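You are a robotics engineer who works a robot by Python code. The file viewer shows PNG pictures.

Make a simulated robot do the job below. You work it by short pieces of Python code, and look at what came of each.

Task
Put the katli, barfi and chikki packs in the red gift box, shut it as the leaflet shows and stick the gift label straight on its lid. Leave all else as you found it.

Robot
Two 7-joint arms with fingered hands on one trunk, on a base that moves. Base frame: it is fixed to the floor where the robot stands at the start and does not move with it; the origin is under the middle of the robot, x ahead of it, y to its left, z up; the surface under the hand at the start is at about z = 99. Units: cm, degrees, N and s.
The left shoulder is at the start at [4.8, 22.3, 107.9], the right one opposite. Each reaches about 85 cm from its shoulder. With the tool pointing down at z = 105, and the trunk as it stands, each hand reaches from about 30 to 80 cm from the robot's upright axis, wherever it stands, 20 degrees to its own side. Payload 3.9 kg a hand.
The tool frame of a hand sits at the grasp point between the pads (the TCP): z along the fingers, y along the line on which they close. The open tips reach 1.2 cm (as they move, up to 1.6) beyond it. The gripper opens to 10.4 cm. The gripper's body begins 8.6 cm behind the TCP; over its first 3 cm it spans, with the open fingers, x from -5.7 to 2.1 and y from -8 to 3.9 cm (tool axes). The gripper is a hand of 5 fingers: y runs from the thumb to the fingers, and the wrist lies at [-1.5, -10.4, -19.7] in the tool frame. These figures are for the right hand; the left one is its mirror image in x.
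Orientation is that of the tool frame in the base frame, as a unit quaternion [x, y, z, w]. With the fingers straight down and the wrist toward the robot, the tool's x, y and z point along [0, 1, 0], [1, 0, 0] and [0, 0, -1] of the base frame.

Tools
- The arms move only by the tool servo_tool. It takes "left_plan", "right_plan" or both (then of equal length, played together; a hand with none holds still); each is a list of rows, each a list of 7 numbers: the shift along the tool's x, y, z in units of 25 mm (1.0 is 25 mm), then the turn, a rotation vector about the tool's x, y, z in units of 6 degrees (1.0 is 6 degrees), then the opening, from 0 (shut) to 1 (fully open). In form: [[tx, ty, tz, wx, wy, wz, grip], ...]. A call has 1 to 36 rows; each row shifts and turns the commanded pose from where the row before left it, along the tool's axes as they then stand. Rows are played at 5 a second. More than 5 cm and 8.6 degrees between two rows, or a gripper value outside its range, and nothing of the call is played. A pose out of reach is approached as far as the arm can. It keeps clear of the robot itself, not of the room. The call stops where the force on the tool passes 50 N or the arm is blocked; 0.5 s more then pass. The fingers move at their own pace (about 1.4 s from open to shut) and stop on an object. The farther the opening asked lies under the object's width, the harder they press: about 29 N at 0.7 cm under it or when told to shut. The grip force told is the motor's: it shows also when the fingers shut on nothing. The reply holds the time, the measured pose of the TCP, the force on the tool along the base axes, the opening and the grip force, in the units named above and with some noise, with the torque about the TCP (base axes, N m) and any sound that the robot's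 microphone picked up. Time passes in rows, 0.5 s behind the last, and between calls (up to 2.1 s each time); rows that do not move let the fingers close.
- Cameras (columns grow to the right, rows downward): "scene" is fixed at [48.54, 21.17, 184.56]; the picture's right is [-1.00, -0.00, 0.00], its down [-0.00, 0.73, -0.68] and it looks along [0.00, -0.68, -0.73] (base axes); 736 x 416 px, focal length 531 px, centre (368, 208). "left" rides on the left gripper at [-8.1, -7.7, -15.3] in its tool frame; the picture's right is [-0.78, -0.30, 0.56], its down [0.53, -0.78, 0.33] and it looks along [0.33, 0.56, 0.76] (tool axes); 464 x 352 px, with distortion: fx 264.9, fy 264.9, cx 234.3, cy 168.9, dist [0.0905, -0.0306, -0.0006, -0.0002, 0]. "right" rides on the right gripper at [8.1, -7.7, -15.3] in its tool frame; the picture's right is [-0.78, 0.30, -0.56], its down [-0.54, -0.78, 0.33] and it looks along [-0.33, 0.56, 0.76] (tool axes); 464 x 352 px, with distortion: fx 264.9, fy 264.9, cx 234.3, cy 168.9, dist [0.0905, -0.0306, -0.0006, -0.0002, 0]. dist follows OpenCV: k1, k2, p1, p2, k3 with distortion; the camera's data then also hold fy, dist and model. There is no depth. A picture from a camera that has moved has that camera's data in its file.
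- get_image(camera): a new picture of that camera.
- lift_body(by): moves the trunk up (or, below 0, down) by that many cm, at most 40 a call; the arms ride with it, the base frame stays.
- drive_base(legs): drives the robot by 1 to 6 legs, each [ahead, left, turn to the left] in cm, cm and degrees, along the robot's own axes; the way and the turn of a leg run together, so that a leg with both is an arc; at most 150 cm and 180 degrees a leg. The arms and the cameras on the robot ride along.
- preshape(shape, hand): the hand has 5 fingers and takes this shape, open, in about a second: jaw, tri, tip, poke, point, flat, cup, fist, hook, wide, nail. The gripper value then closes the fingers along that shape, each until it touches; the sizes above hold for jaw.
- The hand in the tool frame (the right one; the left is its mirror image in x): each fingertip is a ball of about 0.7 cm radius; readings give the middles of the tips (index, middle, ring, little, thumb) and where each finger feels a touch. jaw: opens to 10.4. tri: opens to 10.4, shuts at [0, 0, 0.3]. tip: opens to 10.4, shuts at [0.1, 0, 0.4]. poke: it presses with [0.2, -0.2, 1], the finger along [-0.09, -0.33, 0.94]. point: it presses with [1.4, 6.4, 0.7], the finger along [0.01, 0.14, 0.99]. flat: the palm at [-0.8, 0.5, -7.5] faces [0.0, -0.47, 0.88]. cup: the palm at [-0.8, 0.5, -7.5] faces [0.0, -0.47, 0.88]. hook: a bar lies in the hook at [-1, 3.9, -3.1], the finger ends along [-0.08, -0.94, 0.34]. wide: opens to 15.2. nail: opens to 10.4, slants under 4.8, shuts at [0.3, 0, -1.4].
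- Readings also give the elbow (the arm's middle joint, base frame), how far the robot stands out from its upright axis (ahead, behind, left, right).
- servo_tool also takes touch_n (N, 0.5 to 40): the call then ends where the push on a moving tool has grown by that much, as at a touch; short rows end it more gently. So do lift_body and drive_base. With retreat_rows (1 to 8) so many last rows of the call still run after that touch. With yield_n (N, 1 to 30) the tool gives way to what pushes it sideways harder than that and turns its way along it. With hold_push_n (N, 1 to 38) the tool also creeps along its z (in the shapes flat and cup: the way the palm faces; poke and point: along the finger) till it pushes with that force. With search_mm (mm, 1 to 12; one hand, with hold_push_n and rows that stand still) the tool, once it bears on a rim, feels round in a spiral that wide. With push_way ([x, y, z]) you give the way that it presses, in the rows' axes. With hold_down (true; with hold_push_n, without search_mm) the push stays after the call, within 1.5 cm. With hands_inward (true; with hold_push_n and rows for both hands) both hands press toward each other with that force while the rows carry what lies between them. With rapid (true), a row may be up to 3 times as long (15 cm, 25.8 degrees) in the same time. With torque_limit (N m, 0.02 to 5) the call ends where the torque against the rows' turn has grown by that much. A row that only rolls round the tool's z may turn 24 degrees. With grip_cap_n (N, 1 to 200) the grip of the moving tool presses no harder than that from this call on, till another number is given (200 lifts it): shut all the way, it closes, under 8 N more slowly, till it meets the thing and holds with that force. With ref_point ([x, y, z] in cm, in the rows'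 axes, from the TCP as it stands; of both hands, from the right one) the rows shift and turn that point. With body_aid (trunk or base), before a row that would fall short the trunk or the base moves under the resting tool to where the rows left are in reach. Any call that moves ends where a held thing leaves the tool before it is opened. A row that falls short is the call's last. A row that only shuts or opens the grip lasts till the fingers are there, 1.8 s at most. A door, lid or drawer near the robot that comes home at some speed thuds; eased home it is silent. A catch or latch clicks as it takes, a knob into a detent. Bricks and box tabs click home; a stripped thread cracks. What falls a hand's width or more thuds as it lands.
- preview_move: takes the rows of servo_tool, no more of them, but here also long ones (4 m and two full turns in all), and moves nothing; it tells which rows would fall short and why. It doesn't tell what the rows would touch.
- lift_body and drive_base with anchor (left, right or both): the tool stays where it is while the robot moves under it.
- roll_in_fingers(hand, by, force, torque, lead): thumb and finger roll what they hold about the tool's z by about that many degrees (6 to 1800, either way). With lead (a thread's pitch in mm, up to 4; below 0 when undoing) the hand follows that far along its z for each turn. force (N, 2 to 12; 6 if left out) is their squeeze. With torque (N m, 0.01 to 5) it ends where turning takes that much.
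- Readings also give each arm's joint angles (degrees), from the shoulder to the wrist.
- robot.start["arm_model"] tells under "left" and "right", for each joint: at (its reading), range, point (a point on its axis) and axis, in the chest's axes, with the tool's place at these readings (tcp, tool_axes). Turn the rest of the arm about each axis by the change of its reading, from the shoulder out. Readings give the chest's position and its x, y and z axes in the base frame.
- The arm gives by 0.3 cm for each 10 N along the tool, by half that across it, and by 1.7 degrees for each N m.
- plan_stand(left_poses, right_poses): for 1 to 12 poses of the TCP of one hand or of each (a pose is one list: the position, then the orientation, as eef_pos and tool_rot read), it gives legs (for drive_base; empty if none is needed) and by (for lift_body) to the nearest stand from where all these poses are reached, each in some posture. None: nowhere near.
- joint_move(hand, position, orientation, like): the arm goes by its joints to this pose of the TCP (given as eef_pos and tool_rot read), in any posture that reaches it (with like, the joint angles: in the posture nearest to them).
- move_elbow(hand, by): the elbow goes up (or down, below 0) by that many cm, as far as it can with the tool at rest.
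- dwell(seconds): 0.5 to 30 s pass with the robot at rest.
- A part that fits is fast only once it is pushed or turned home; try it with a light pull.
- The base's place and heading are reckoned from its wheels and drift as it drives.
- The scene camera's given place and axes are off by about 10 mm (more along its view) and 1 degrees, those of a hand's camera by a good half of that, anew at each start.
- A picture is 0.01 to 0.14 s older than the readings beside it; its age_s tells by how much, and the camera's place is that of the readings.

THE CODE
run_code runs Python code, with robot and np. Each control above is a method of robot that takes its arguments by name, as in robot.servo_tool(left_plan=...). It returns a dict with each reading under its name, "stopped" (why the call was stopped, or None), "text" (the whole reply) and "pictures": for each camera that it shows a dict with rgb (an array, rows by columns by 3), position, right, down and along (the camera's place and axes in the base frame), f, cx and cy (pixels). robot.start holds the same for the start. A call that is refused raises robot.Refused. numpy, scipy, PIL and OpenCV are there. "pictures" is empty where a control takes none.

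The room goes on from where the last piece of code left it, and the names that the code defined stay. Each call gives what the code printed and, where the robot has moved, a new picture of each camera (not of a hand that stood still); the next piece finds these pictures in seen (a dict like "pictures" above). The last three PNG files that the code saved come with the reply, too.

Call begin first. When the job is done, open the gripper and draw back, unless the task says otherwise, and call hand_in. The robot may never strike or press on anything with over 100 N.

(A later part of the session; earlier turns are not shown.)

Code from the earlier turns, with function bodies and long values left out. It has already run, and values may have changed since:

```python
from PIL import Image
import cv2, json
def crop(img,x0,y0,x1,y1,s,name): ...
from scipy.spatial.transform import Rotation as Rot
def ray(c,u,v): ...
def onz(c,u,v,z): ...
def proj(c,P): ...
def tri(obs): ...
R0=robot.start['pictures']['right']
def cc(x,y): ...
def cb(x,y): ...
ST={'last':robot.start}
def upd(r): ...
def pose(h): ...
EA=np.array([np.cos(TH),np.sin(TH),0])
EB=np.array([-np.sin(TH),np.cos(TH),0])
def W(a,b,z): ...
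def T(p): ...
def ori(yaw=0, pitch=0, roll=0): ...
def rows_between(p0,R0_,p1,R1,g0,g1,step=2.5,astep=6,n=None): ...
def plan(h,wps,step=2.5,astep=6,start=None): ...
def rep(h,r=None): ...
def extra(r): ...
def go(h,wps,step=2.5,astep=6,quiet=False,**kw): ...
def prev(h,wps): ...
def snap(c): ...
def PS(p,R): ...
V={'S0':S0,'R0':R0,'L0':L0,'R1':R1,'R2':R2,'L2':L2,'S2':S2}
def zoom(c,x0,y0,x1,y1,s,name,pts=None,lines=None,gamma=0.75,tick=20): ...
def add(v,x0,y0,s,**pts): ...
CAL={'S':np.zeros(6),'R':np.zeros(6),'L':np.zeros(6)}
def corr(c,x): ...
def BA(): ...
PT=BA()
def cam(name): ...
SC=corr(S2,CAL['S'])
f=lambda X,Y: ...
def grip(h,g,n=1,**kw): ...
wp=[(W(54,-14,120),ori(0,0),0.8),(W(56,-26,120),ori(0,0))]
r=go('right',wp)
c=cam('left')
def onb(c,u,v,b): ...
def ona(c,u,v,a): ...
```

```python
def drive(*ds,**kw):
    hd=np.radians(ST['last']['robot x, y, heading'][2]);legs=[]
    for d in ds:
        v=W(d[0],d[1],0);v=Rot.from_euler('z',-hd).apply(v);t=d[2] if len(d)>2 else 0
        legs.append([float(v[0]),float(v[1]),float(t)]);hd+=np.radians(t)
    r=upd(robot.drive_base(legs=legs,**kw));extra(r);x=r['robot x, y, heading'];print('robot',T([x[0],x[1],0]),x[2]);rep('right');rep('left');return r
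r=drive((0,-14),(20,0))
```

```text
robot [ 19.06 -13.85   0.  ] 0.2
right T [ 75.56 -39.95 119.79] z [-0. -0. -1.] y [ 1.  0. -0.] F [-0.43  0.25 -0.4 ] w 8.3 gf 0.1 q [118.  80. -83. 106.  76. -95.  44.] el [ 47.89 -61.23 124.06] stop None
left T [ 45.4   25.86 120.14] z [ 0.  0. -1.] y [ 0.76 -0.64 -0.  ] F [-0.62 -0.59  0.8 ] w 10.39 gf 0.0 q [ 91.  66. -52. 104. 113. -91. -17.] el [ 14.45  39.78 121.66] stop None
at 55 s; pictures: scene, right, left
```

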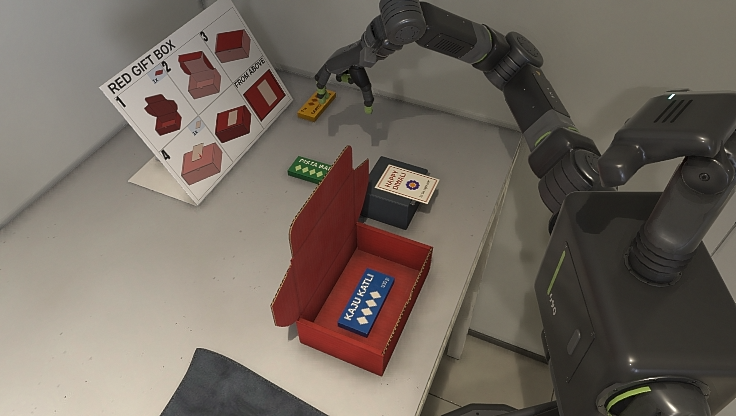

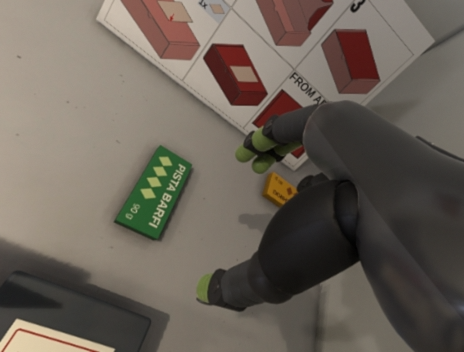

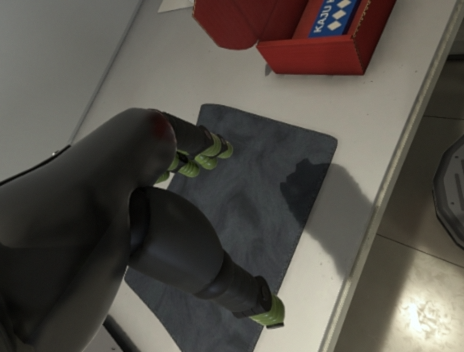

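```python
c=cam('right');CB=c
zoom(c,60,100,320,300,4,'b.png')
def camat(h,p,R):
    s=1 if h=='right' else -1
    c=dict(f=264.9,fy=264.9,cx=234.3,cy=168.9,dist=R0['dist'],position=p+R.apply([8.1*s,-7.7,-15.3]),right=R.apply([-0.777,0.2957*s,-0.5556*s]),down=R.apply([-0.5343*s,-0.7765,0.334]),along=R.apply([-0.3327*s,0.5565,0.7613]))
    return c
LF=[PT['leaf_BL'],PT['leaf_BR'],W(113,-19,127),W(113,-61,127)]
for p,o in [((86,-50,114),(-35,25)),((86,-50,114),(-25,20)),((84,-48,116),(-30,15)),((84,-48,116),(-40,15))]:
    print(p,o,proj(camat('right',W(*p),ori(*o)),LF).round().tolist())
```

```text
(86, -50, 114) (-35, 25) [[3303.0, 474.0], [179.0, 178.0], [2521047.0, 3129586.0], [268.0, -27.0]]
(86, -50, 114) (-25, 20) [[-128.0, 88.0], [205.0, 179.0], [13518.0, 20024.0], [312.0, -15.0]]
(84, -48, 116) (-30, 15) [[-210.0, 80.0], [204.0, 160.0], [23773.0, 32142.0], [305.0, -33.0]]
(84, -48, 116) (-40, 15) [[262.0, 170.0], [185.0, 147.0], [161220967.0, 174943314.0], [273.0, -71.0]]
at 55 s; pictures: b.png
```

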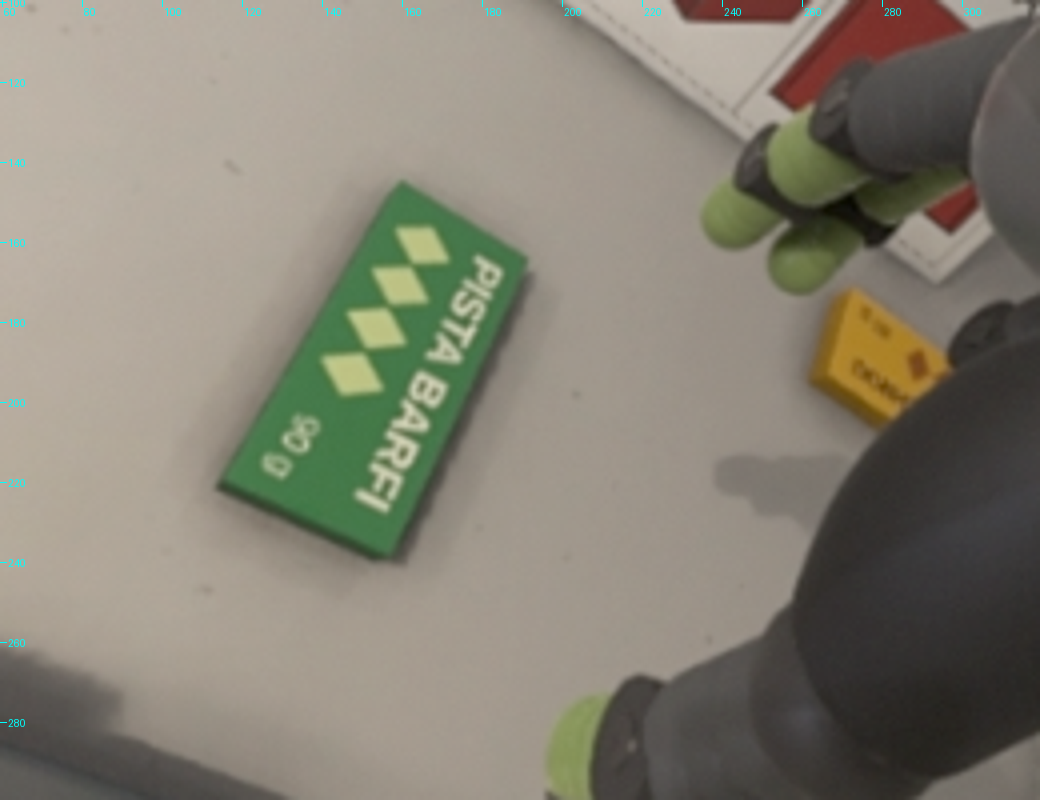

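```python
f=lambda X,Y:(60+X/4-.5,100+Y/4-.5)
print('barfi',[T(onz(CB,*f(*p),100.7)) for p in [(402,180),(529,260),(386,558),(218,482)]])
print('leafBR',T(onz(CB,*f(938,284),99.2)),T(PT['leaf_BR']))
LF=[W(104,-20,102),W(104,-60,102),W(113,-20,122),W(113,-60,122)]
for p,o in [((86,-50,114),(0,45)),((86,-50,114),(10,45)),((86,-48,116),(10,40)),((86,-46,118),(5,40)),((88,-46,114),(10,50))]:
    print(p,o,proj(camat('right',W(*p),ori(*o)),LF).round().tolist())
```

```text
barfi [array([ 88.84, -35.06, 100.7 ]), array([ 88.89, -40.53, 100.7 ]), array([ 76.78, -40.69, 100.7 ]), array([ 76.63, -35.16, 100.7 ])]
leafBR [102.31 -61.21  99.2 ] [102.43 -61.34  99.26]
(86, -50, 114) (0, 45) [[-117.0, 77.0], [217.0, 252.0], [32.0, -67.0], [279.0, 135.0]]
(86, -50, 114) (10, 45) [[-38.0, 97.0], [234.0, 269.0], [89.0, -18.0], [302.0, 152.0]]
(86, -48, 116) (10, 40) [[-14.0, 107.0], [241.0, 274.0], [104.0, -13.0], [313.0, 160.0]]
(86, -46, 118) (5, 40) [[-35.0, 125.0], [235.0, 279.0], [86.0, -8.0], [302.0, 165.0]]
(88, -46, 114) (10, 50) [[-33.0, 133.0], [255.0, 305.0], [101.0, 15.0], [315.0, 176.0]]
at 55 s; pictures: none, as the robot has not moved
```

```python
wp=[(W(84,-42,120),ori(10,32))]
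prev('right',wp)
r=go('right',wp)
c=cam('right');CL=c
def rectify(c,o,ex,ey,w,h,s,name):
    xs,ys=np.meshgrid(np.arange(int(w*s))/s,np.arange(int(h*s))/s)
    P=o+xs.reshape(-1,1)*ex+ys.reshape(-1,1)*ey
    uv=proj(c,P).reshape(xs.shape+(2,)).astype(np.float32)
    im=cv2.remap(c['rgb'],uv[...,0],uv[...,1],cv2.INTER_CUBIC)
    if name: Image.fromarray(im).save(name)
    return im
up=W(np.sin(np.radians(27)),0,np.cos(np.radians(27)))
rectify(c,PT['leaf_BL']+up*33+EB*1,-EB,-up,45,35,28,'a.png');
```

```text
every row is in reach
right fingertips at the last pose, as now bent (base frame): [[65.5, -71.3, 122.3], [65.2, -73.0, 122.4], [57.1, -72.9, 124.4], [56.3, -74.0, 124.9], [57.2, -70.4, 117.3]]
  > right joints allow a turn about the tool's z of: [140.0, -190.0]
right T [ 83.83 -42.1  120.22] z [ 0.52  0.09 -0.85] y [0.84 0.15 0.53] F [-0.78 -0.98  0.  ] w 8.3 gf 0.0 q [109.  93. -87. 110.  58. -51.  39.] el [ 42.27 -64.25 120.82] stop None
at 57 s; pictures: scene, right, a.png
```

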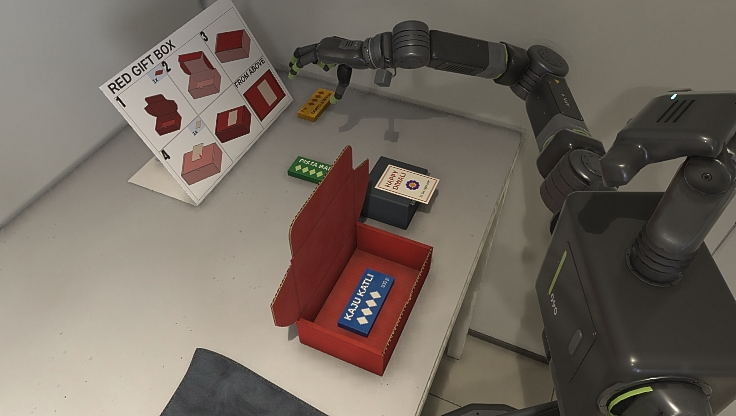

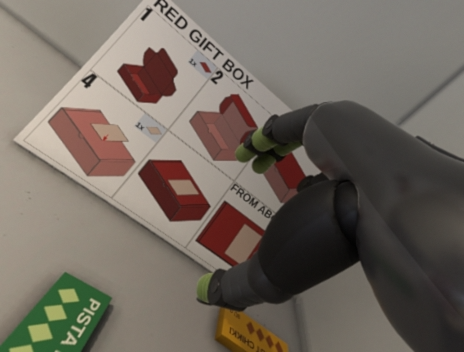

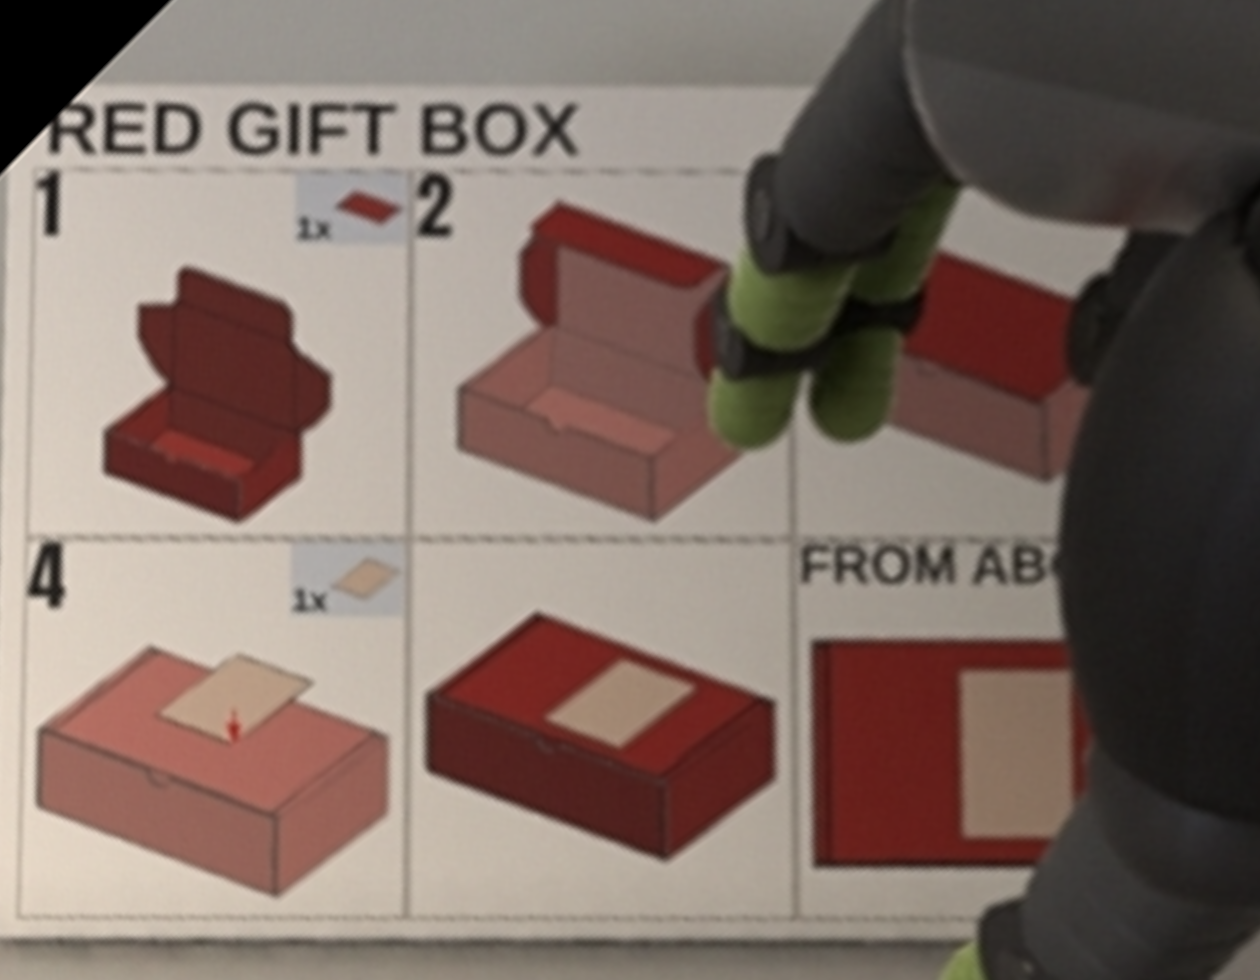

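```python
ims=[snap('scene')['rgb'].astype(float) for _ in range(4)]
c={**SC,'rgb':np.mean(ims,0).astype(np.uint8)}
rectify(c,PT['leaf_BL']+up*33+EB*1,-EB,-up,45,35,28,'a.png');
rectify(corr(V['R2'],CAL['R']),PT['leaf_BL']+up*33+EB*1,-EB,-up,45,35,28,'b.png');
```

```text
at 57 s; pictures: a.png, b.png
```

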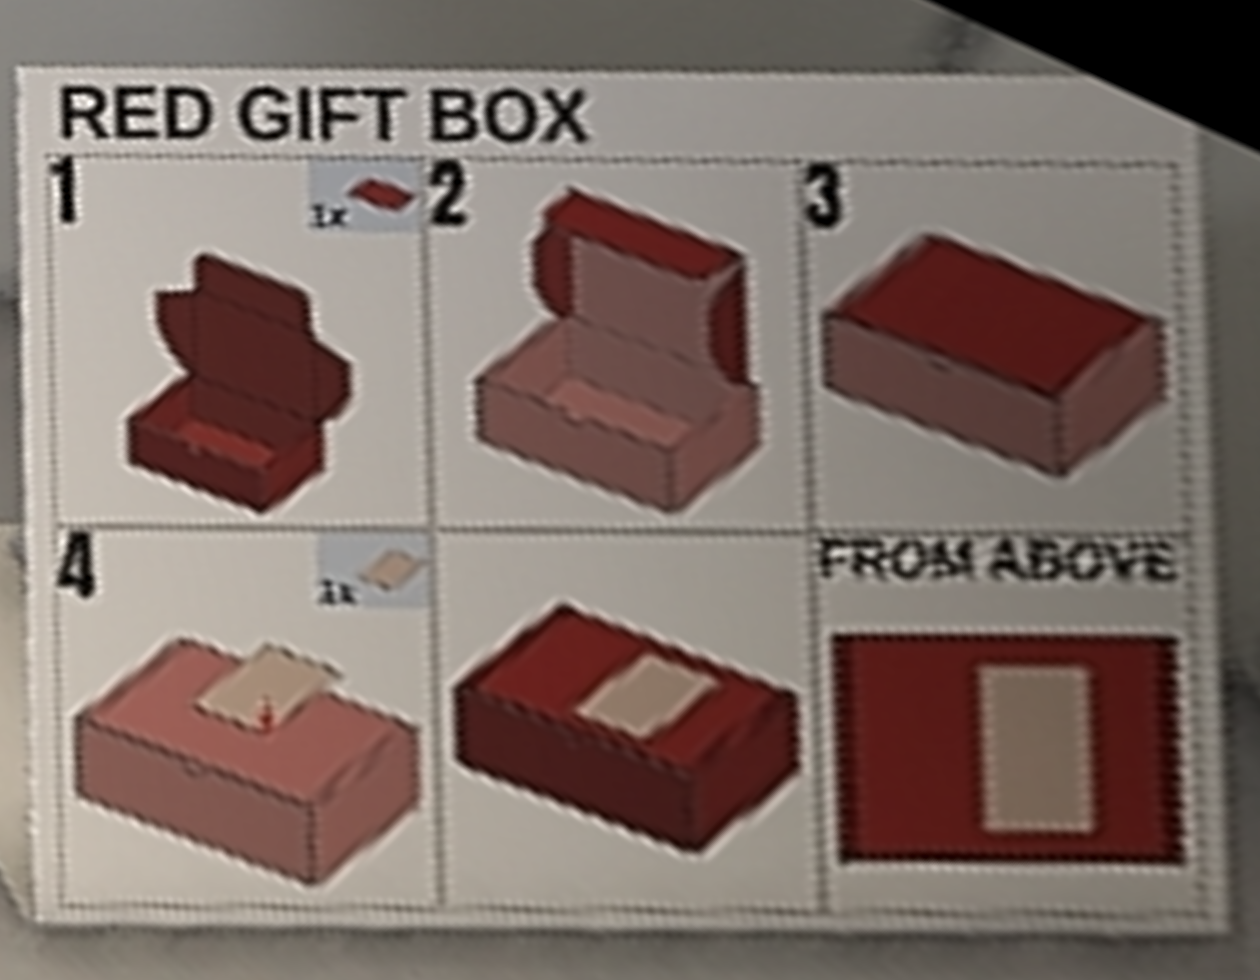

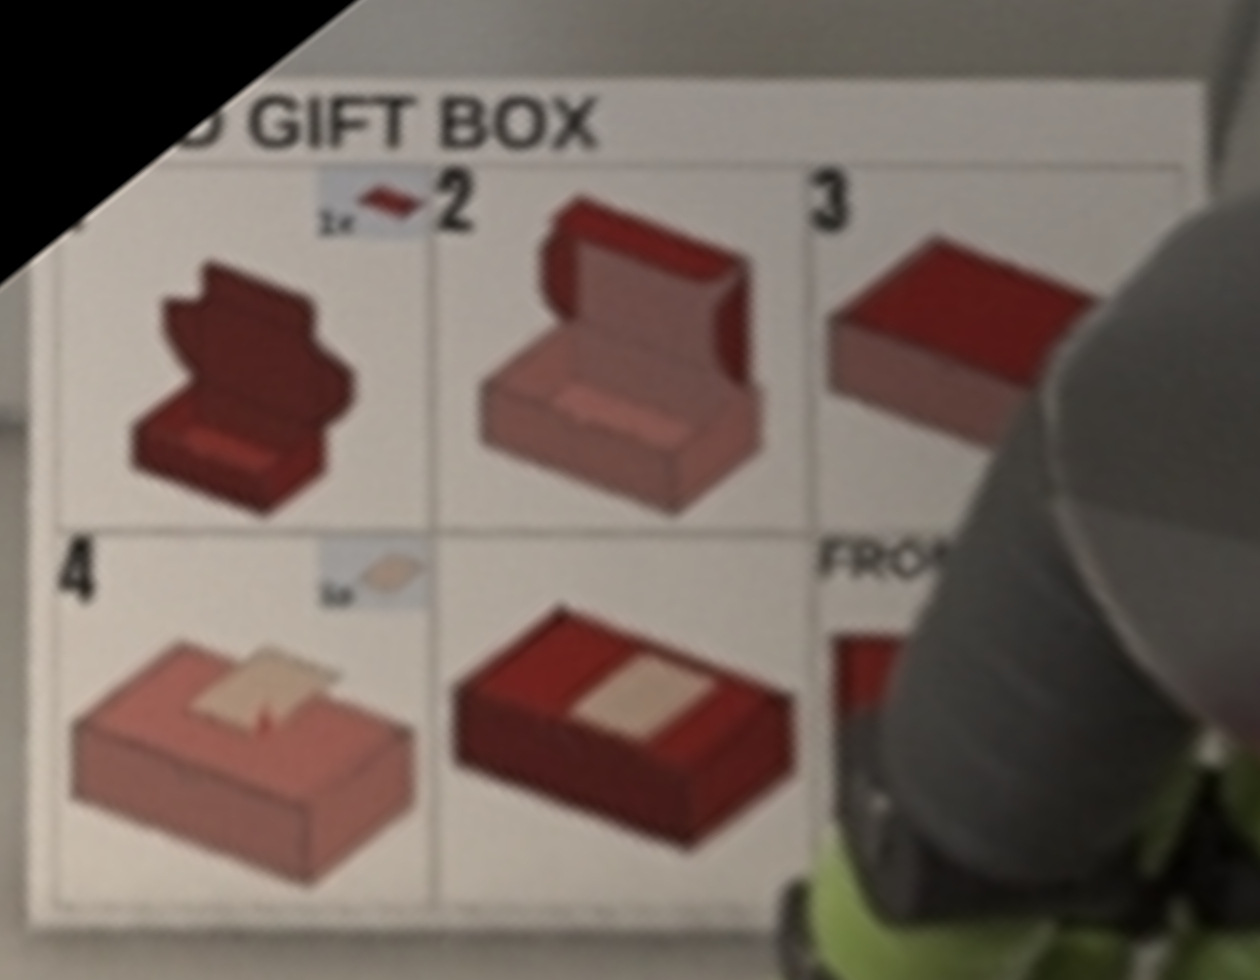

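```python
wp=[(W(84,-39,116),ori(10,0)),(W(82.8,-37.85,112),ori(90,0)),(W(82.8,-37.85,105),ori(90,0))]
prev('right',wp+[(W(82.8,-37.85,100.4),ori(90,0))])
r=go('right',wp[:1])
r=go('right',wp[1:])
c=cam('right')
zoom(c,60,80,360,352,4,'a.png',lines=[[W(88.84,-35.06,100.7),W(88.89,-40.53,100.7),W(76.78,-40.69,100.7),W(76.63,-35.16,100.7),W(88.84,-35.06,100.7)]])
```

```text
every row is in reach
right fingertips at the last pose, as now bent (base frame): [[62.9, -62.2, 99.9], [64.5, -62.7, 99.9], [63.9, -68.6, 105.8], [64.9, -69.2, 106.5], [60.0, -71.5, 100.0]]
  > right joints allow a turn about the tool's z of: [120.0, -90.0]
right T [ 84.19 -39.05 115.91] z [ 0. -0. -1.] y [0.98 0.17 0.  ] F [0.42 0.29 0.  ] w 8.3 gf 0.1 q [110.  74. -87.  89.  78. -78.  28.] el [ 50.98 -58.34 124.5 ] stop None
  > right joints allow a turn about the tool's z of: [230.0, -40.0]
right T [ 82.74 -37.76 104.97] z [-0.  0. -1.] y [0. 1. 0.] F [ 0.44 -0.79 -0.3 ] w 8.3 gf 0.1 q [ 93.  66. -84.  59. 122. -86. -73.] el [ 55.03 -54.9  121.21] stop None
at 63 s; pictures: scene, right, a.png
```

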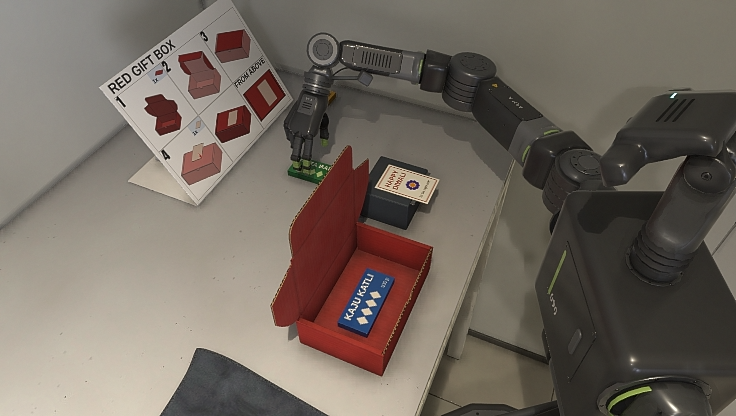

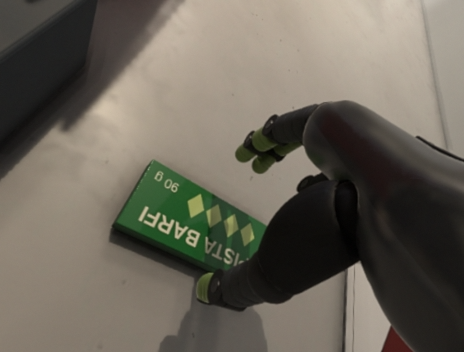

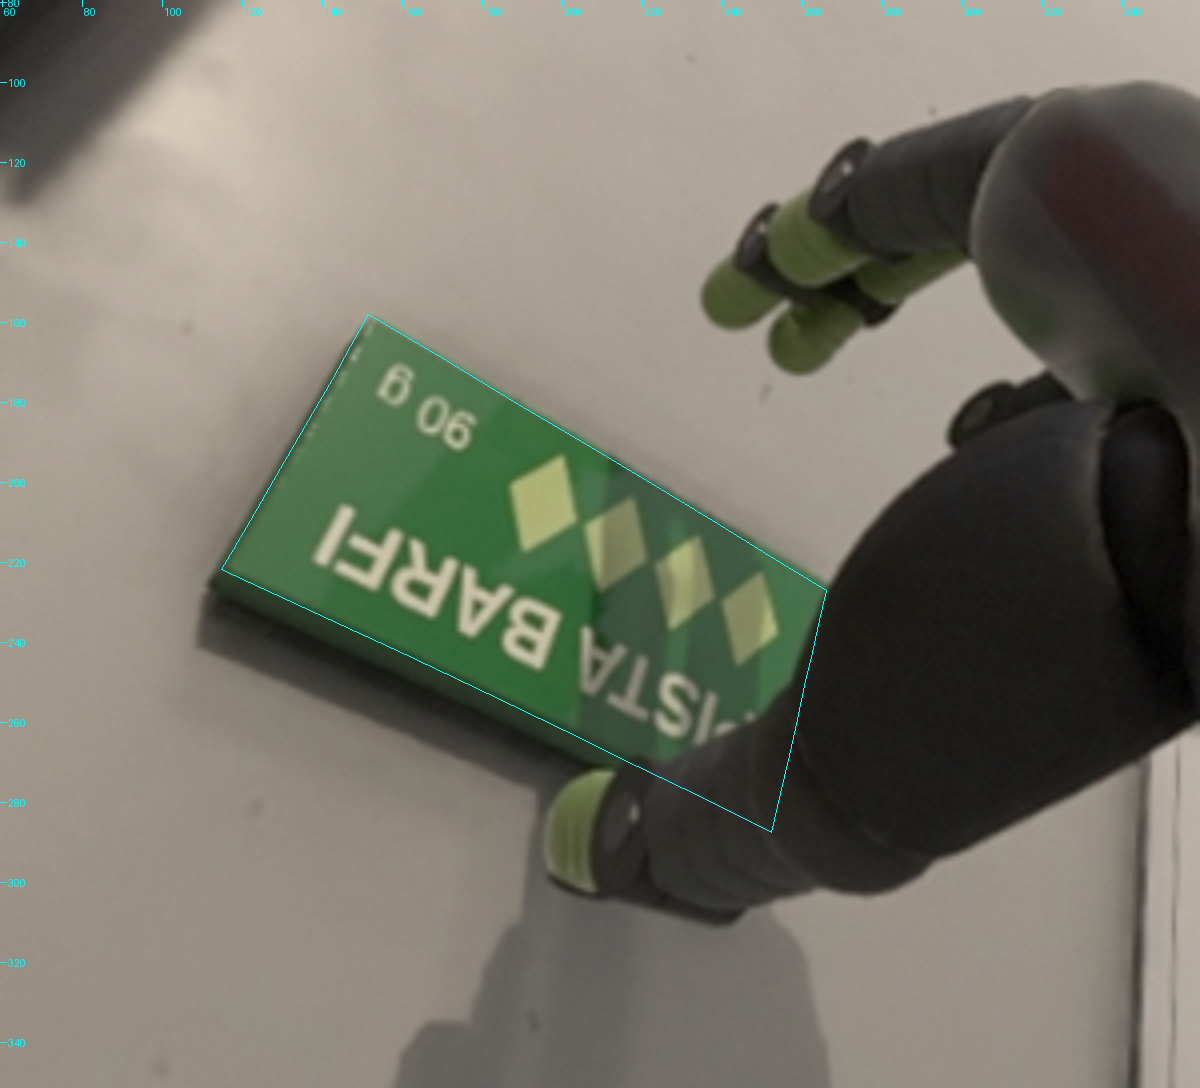

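```python
r=go('right',[(W(82.8,-37.85,100.55),ori(90,0))],step=0.5,touch_n=3)
r=grip('right',0.3,3,grip_cap_n=10)
r=go('right',[(W(82.8,-37.85,105),None),(W(82.8,-38.5,114),ori(90,0))],step=1.2)
```

```text
> right joints allow a turn about the tool's z of: [240.0, -50.0]
right T [ 82.74 -37.87 100.56] z [-0.  0. -1.] y [0. 1. 0.] F [-0.51 -0.32  0.1 ] w 8.3 gf 0.0 q [ 87.  66. -84.  60. 123. -81. -76.] el [ 54.72 -55.17 119.72] stop None
  > right_touch: [[0.85, 2.56, 0.44], [-0.94, 2.69, 0.44], -, -, [-0.02, -2.78, 0.36]]
  > right joints allow a turn about the tool's z of: [240.0, -50.0]
right T [ 82.74 -37.89 100.55] z [-0.  0. -1.] y [0. 1. 0.] F [ 0.45 -0.03  0.3 ] w 4.94 gf 10.3 q [ 87.  66. -84.  60. 123. -81. -76.] el [ 54.72 -55.17 119.72] stop None
  tips [[0.92, 3.16, 0.43], [-0.9, 3.16, 0.4], [-2.55, -0.63, -6.34], [-3.6, -0.76, -6.91], [0.08, -3.35, 0.35]]
  > right_touch: [[0.91, 2.57, 0.38], [-0.85, 2.72, 0.39], -, -, [-0.06, -2.82, 0.33]]
  > right joints allow a turn about the tool's z of: [210.0, -20.0]
right T [ 82.68 -38.56 114.09] z [-0. -0. -1.] y [ 0.  1. -0.] F [-0.91 -0.16 -1.2 ] w 4.93 gf 10.1 q [102.  62. -80.  53. 118. -98. -69.] el [ 55.62 -53.52 124.43] stop None
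at 69 s; pictures: scene, right
```

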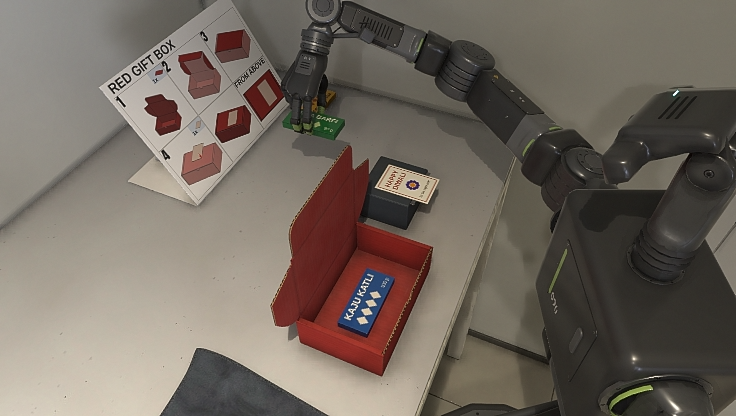

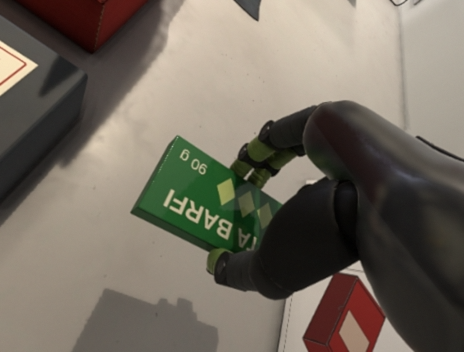

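```python
r=go('right',[(W(83,-42,114),ori(0,0))])
r=drive((-24,0))
r=go('right',[(W(56,-32,114),ori(0,0))])
r=drive((0,6))
r=go('right',[(W(56.5,-10.9,113),ori(0,0))])
c=cam('right')
BOX=[[W(50.5,1.15,106.65),W(66,1.15,106.65),W(66,-22.9,106.65),W(50.5,-22.9,106.65),W(50.5,1.15,106.65)]]
zoom(c,0,0,464,352,3,'a.png',lines=BOX)
```

```text
> right_touch: [[0.83, 2.63, 0.47], [-0.93, 2.7, 0.42], -, -, [0.02, -2.74, 0.31]]
  > right joints allow a turn about the tool's z of: [120.0, -110.0]
right T [ 83.11 -42.04 113.89] z [ 0.01  0.   -1.  ] y [1.   0.   0.01] F [ 0.13 -0.05 -1.6 ] w 4.89 gf 9.4 q [102.  78. -81.  94.  71. -80.  37.] el [ 49.39 -59.94 123.3 ] stop None
  > right_touch: [[0.9, 2.63, 0.34], [-0.85, 2.68, 0.48], -, -, [0.04, -2.79, 0.32]]
robot [ -4.88 -14.14   0.  ] -0.1
right T [ 58.98 -42.21 114.06] z [ 0.01  0.   -1.  ] y [1.   0.   0.01] F [-0.42 -0.29 -0.7 ] w 4.89 gf 9.5 q [102.  78. -81.  94.  71. -80.  37.] el [ 25.39 -60.48 123.61] stop None
left T [ 21.13  25.75 120.31] z [ 0.  0. -1.] y [ 0.76 -0.64 -0.  ] F [ 0.28  0.88 -0.2 ] w 10.39 gf 0.0 q [ 89.  66. -52. 105. 112. -90. -17.] el [ -9.58  39.94 122.16] stop None
  > right_touch: [[0.87, 2.66, 0.42], [-0.86, 2.64, 0.37], -, -, [0.04, -2.84, 0.28]]
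  > right joints allow a turn about the tool's z of: [120.0, -130.0]
right T [ 56.14 -31.73 114.  ] z [ 0. -0. -1.] y [1. 0. 0.] F [ 0.08  0.58 -1.1 ] w 4.89 gf 9.8 q [102.  69. -80. 103.  68. -88.  54.] el [ 29.07 -56.59 123.76] stop None
  > right_touch: [[0.88, 2.63, 0.43], [-0.9, 2.75, 0.42], -, -, [0.03, -2.76, 0.24]]
robot [-4.59 -8.    0.  ] 0.3
right T [ 56.24 -25.64 113.8 ] z [-0. -0. -1.] y [ 1.  0. -0.] F [ 0.26 -0.11 -0.8 ] w 4.89 gf 10.1 q [102.  69. -80. 103.  68. -88.  54.] el [ 29.06 -50.78 123.67] stop None
left T [ 21.09  31.95 120.06] z [ 0.  0. -1.] y [ 0.77 -0.64  0.  ] F [ 0.44  0.51 -0.3 ] w 10.39 gf 0.1 q [ 89.  66. -51. 104. 112. -91. -17.] el [ -9.48  45.69 121.55] stop None
  > right_touch: [[0.84, 2.61, 0.39], [-0.96, 2.65, 0.34], -, -, [0.02, -2.78, 0.29]]
  > right joints allow a turn about the tool's z of: [110.0, -140.0]
right T [ 56.58 -10.88 113.12] z [ 0.    0.01 -1.  ] y [1. 0. 0.] F [-0.49  1.42 -1.  ] w 4.89 gf 9.8 q [102.  48. -83.  96.  64. -91.  68.] el [ 35.64 -40.42 125.55] stop None
at 81 s; pictures: scene, right, left, a.png
```

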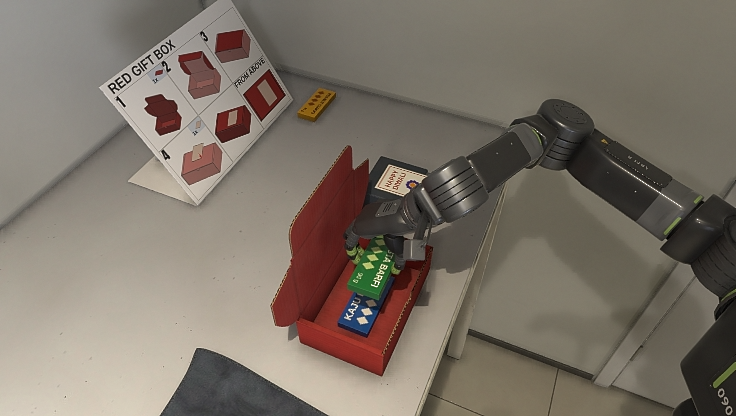

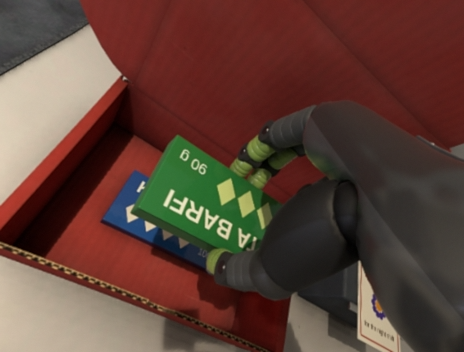

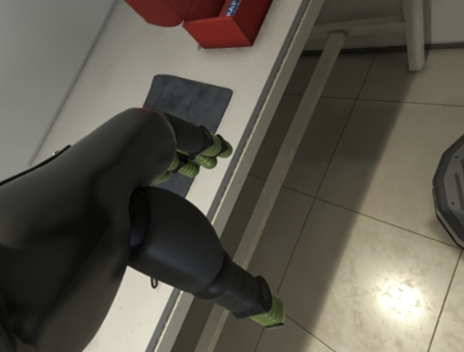

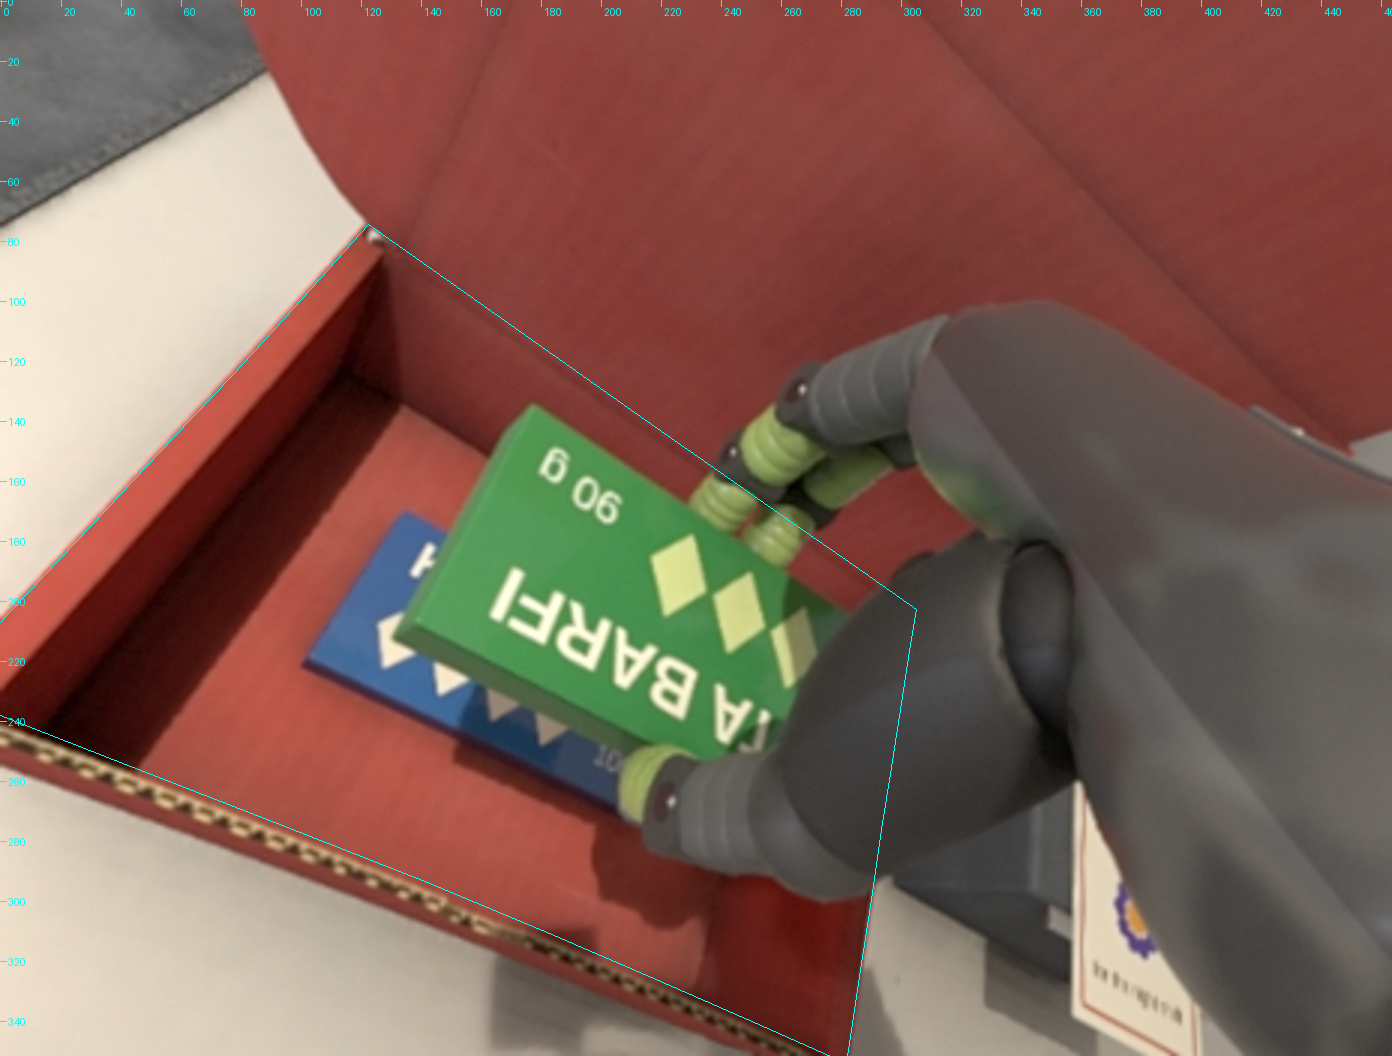

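```python
r=go('right',[(W(58.0,-10.9,109),ori(0,0)),(W(58.0,-10.9,104),ori(0,0))],step=0.8,touch_n=3)
if not r['stopped']: r=go('right',[(W(58.0,-10.9,101.5),ori(0,0))],step=0.25,touch_n=2.5)
if r['stopped'] and pose('right')[0][2]<103:
    r=grip('right',0.63,2)
    r=go('right',[(W(57.9,-10.9,107),None),(W(55.5,-10.9,116),None)],step=1.2)
```

```text
> right_touch: [[0.79, 2.59, 0.42], [-0.98, 2.77, 0.41], -, -, [-0.1, -2.84, 0.36]]
  > right joints allow a turn about the tool's z of: [110.0, -140.0]
right T [ 58.04 -11.07 103.92] z [ 0. -0. -1.] y [ 1.   -0.01  0.  ] F [ 0.41  0.06 -0.7 ] w 4.95 gf 10.0 q [ 92.  48. -85.  97.  56. -83.  72.] el [ 36.03 -40.53 121.17] stop None
  > right_touch: [[0.82, 2.59, 0.37], [-0.89, 2.68, 0.41], -, -, [-0.05, -2.91, 0.27]]
  > right joints allow a turn about the tool's z of: [120.0, -140.0]
  > stopped in row 9 (right hand): the force on the tool changed by as much as was asked; the commanded pose now lies on the row's line, as far along as the tool got
right T [ 57.99 -10.84 102.42] z [-0. -0. -1.] y [ 1.   -0.01 -0.  ] F [-0.15 -0.93 -0.2 ] w 4.96 gf 9.9 q [ 90.  48. -86.  97.  54. -82.  73.] el [ 35.66 -40.17 120.43] stop stopped in row 9 (right hand): the force on the tool changed by as much as was asked; the commanded pose now lies on the row's line, as far along as the tool got
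  > right joints allow a turn about the tool's z of: [120.0, -140.0]
right T [ 58.   -10.83 102.38] z [-0. -0. -1.] y [ 1.   -0.01 -0.  ] F [-0.9 -0.7  0.2] w 6.46 gf 0.1 q [ 90.  48. -86.  97.  54. -82.  73.] el [ 35.66 -40.17 120.43] stop None
  tips [[0.87, 3.77, 0.36], [-0.95, 4.06, 0.42], [-2.52, -0.8, -5.55], [-3.63, -0.8, -6.23], [0.07, -4.09, 0.3]]
  > right joints allow a turn about the tool's z of: [100.0, -140.0]
right T [ 55.29 -11.16 116.1 ] z [-0. -0. -1.] y [ 1.   -0.01 -0.  ] F [-0.36 -0.69  0.9 ] w 6.46 gf 0.1 q [102.  47. -78.  97.  64. -96.  67.] el [ 35.5  -39.59 125.94] stop None
at 92 s; pictures: scene, right
```

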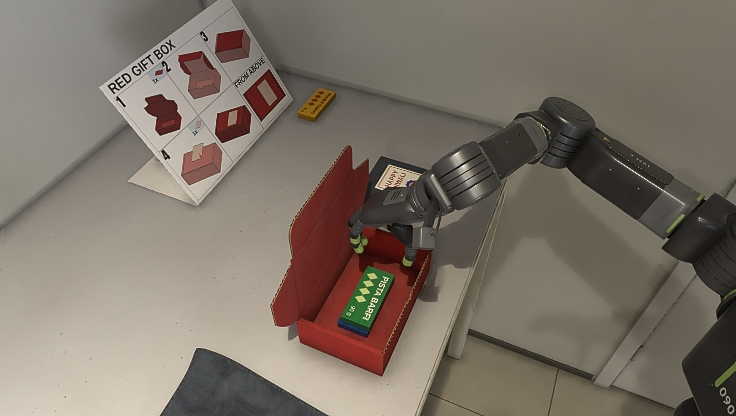

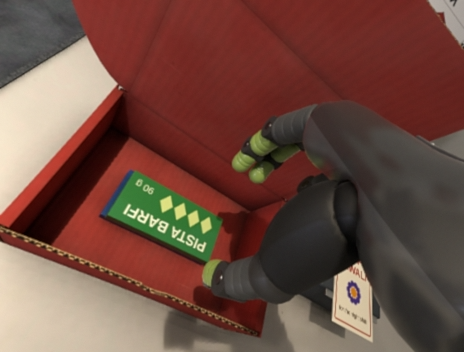

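```python
wp=[(W(56,-30,116),ori(0,0),0.66),(W(58,-43,116),ori(0,0)),(W(70,-48,113),ori(0,0))]
prev('right',wp+[(W(71.3,-49,100.4),ori(0,0))])
r=go('right',wp)
```

```text
every row is in reach
right fingertips at the last pose, as now bent (base frame): [[51.1, -73.3, 99.9], [50.5, -75.0, 99.9], [45.5, -74.7, 105.8], [45.0, -75.7, 106.4], [43.3, -71.1, 100.0]]
  > right joints allow a turn about the tool's z of: [80.0, -30.0]
right T [ 70.08 -47.8  113.08] z [-0. -0. -1.] y [ 1.  0. -0.] F [ 0.08  0.58 -0.1 ] w 6.72 gf 0.1 q [ 96.  65. -70.  47.  72. -72.   3.] el [ 30.85 -48.99 123.13] stop None
at 97 s; pictures: scene, right
```

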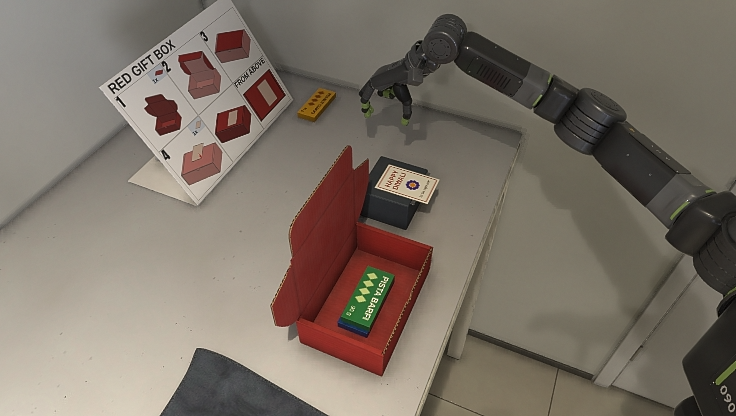

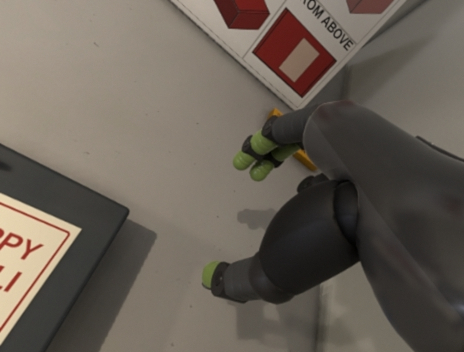

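```python
r=drive((23.8,-11.5))
c=cam('right')
zoom(c,60,0,400,352,3,'a.png',lines=[[W(97.39,-55.03,100.7),W(92.54,-55.02,100.7),W(92.22,-66.92,100.7),W(97.48,-67.24,100.7),W(97.39,-55.03,100.7)]],pts=[PT['leaf_BR']])
```

```text
robot [ 18.65 -20.17   0.  ] 0.2
right T [ 93.38 -59.3  113.  ] z [-0.  0. -1.] y [ 1.  0. -0.] F [ 0.43 -0.25 -0.8 ] w 6.72 gf 0.1 q [ 96.  65. -70.  47.  72. -72.   3.] el [ 53.75 -60.4  123.39] stop None
left T [ 44.39  19.88 120.26] z [ 0.  0. -1.] y [ 0.77 -0.64  0.  ] F [-0.88  0.28  0.4 ] w 10.39 gf 0.1 q [ 87.  65. -49. 105. 112. -91. -16.] el [ 13.46  33.67 121.68] stop None
at 99 s; pictures: scene, right, left, a.png
```

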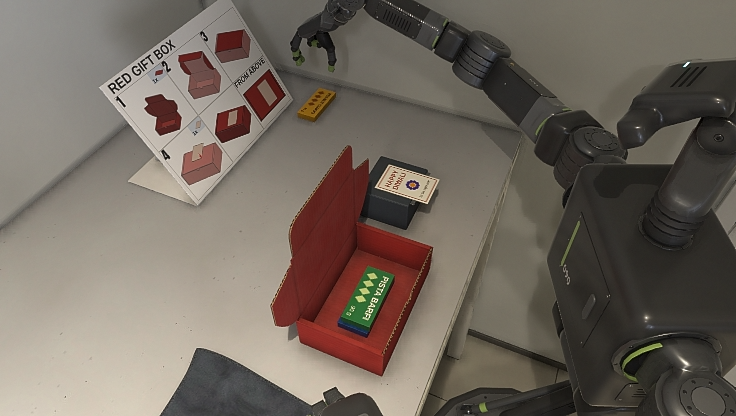

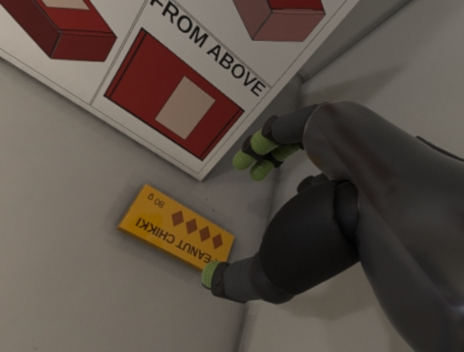

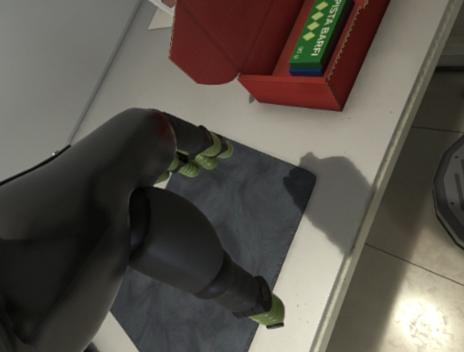

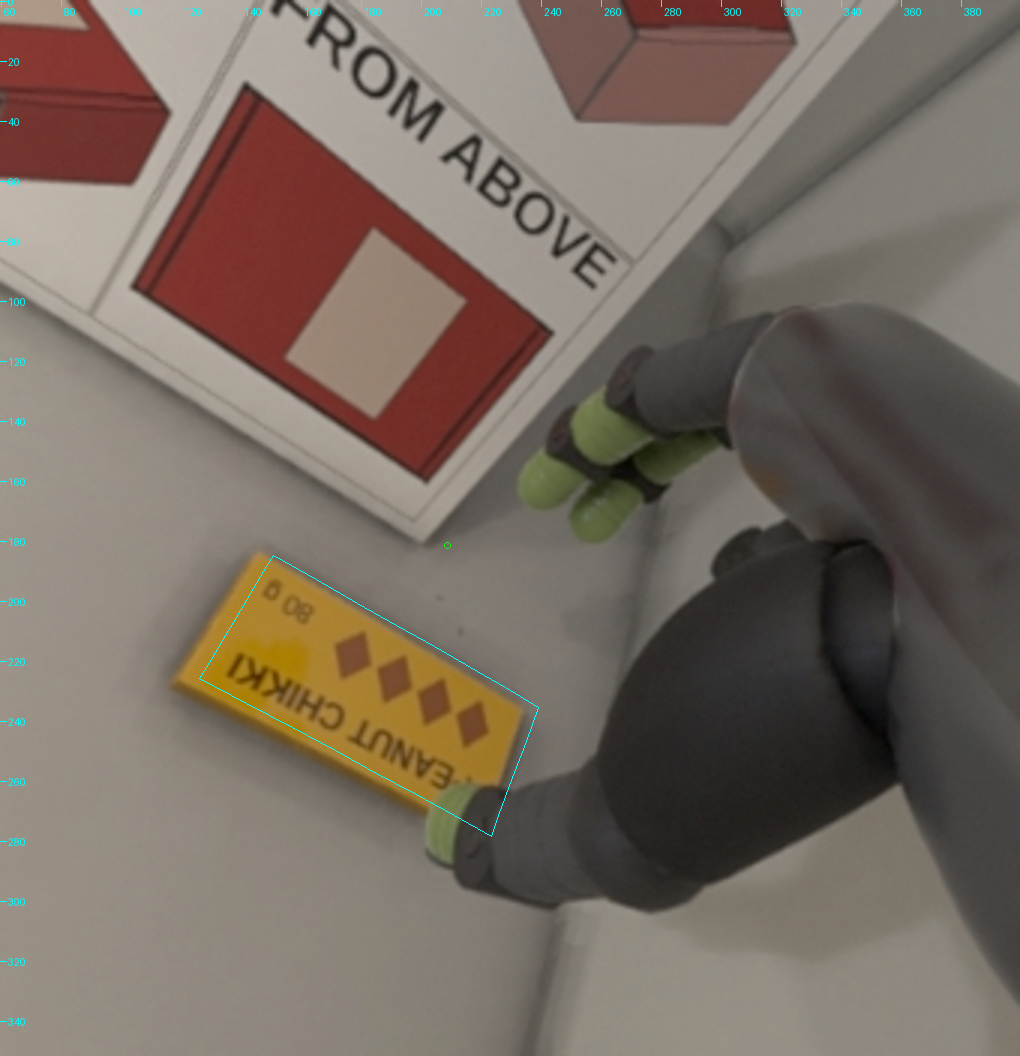

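```python
f=lambda X,Y:(60+X/3-.5,Y/3-.5)
K=np.array([[264.9,0,234.3],[0,264.9,168.9],[0,0,1]])
und=lambda ps: cv2.undistortPoints(np.array([[f(*p)] for p in ps],float),K,R0['dist']).reshape(-1,2)
Hm,_=cv2.findHomography(und([(245,82),(554,332),(427,483),(131,287)]),np.array([[0,0],[24,0],[24,15.5],[0,15.5]],float))
print('label on lid',cv2.perspectiveTransform(und([(373,226),(467,301),(374,420),(284,357)]).reshape(-1,1,2),Hm).reshape(-1,2))
Q=np.array([T(onz(c,*f(*p),100.6)) for p in [(258,551),(527,710),(172,679)]]);print(Q,(Q[1]+Q[2])/2)
ctr=(Q[1]+Q[2])/2
prev('right',[(W(ctr[0],ctr[1],100.5),ori(0,0))])
r=go('right',[(W(ctr[0],ctr[1],108),ori(0,0),0.68),(W(ctr[0],ctr[1],103.5),ori(0,0))],step=1)
```

```text
label on lid [[10.2   2.02]
 [17.89  2.09]
 [17.81 13.57]
 [10.2  13.44]]
[[ 97.3  -54.52 100.6 ]
 [ 97.17 -66.82 100.6 ]
 [ 92.2  -54.32 100.6 ]] [ 94.68 -60.57 100.6 ]
every row is in reach
right fingertips at the last pose, as now bent (base frame): [[68.0, -93.3, 100.2], [67.3, -94.8, 100.2], [62.2, -94.5, 106.1], [61.7, -95.5, 106.7], [60.0, -90.9, 100.2]]
  > right joints allow a turn about the tool's z of: [70.0, -20.0]
right T [ 94.63 -60.65 103.57] z [-0. -0. -1.] y [ 1.  0. -0.] F [-0.11 -0.26 -0.3 ] w 6.98 gf 0.0 q [ 83.  65. -66.  44.  76. -62.   0.] el [ 54.22 -60.41 119.44] stop None
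at 102 s; pictures: scene, right
```

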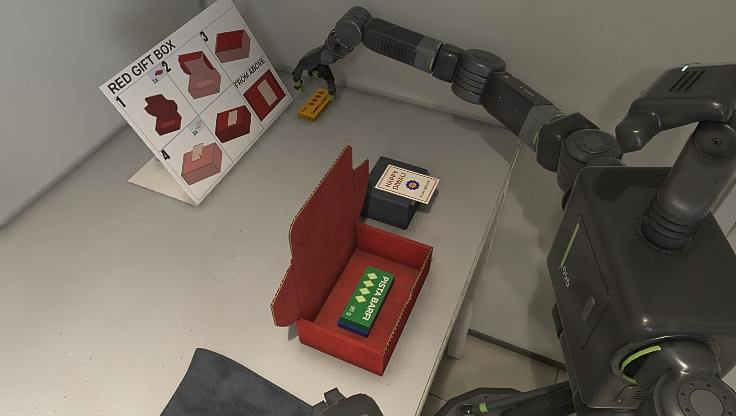

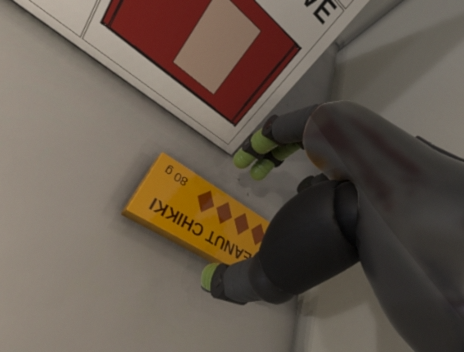

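```python
r=go('right',[(W(ctr[0],ctr[1],100.5),ori(0,0))],step=0.5,touch_n=3)
r=grip('right',0.25,3,grip_cap_n=10)
r=go('right',[(W(94.4,-60.4,105),None),(W(93,-59,114),ori(0,0))],step=1.2)
```

```text
> right joints allow a turn about the tool's z of: [70.0, -20.0]
right T [ 94.74 -60.7  100.6 ] z [ 0.  0. -1.] y [ 1. -0.  0.] F [0.65 0.27 0.3 ] w 6.98 gf 0.0 q [ 78.  65. -66.  45.  77. -58.   2.] el [ 54.03 -60.84 118.03] stop None
  > right_touch: [[0.84, 2.47, 0.34], [-0.81, 2.3, 0.42], -, -, [-0.02, -2.64, 0.32]]
  > right joints allow a turn about the tool's z of: [70.0, -20.0]
right T [ 94.74 -60.68 100.59] z [ 0.  0. -1.] y [ 1. -0.  0.] F [ 0.63  0.05 -0.1 ] w 4.36 gf 9.9 q [ 78.  65. -66.  45.  77. -58.   2.] el [ 54.03 -60.84 118.03] stop None
  tips [[0.9, 2.76, 0.39], [-0.82, 2.81, 0.45], [-2.41, -0.74, -6.31], [-3.63, -0.82, -6.82], [-0.03, -3.21, 0.32]]
  > right_touch: [[0.86, 2.33, 0.4], [-0.88, 2.37, 0.37], -, -, [-0.01, -2.63, 0.32]]
  > right joints allow a turn about the tool's z of: [80.0, -30.0]
right T [ 92.85 -58.74 113.89] z [-0. -0. -1.] y [ 1. -0. -0.] F [-0.65  0.27 -0.3 ] w 4.32 gf 10.2 q [ 96.  65. -66.  49.  69. -76.   4.] el [ 53.9  -60.7  122.96] stop None
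at 108 s; pictures: scene, right
```

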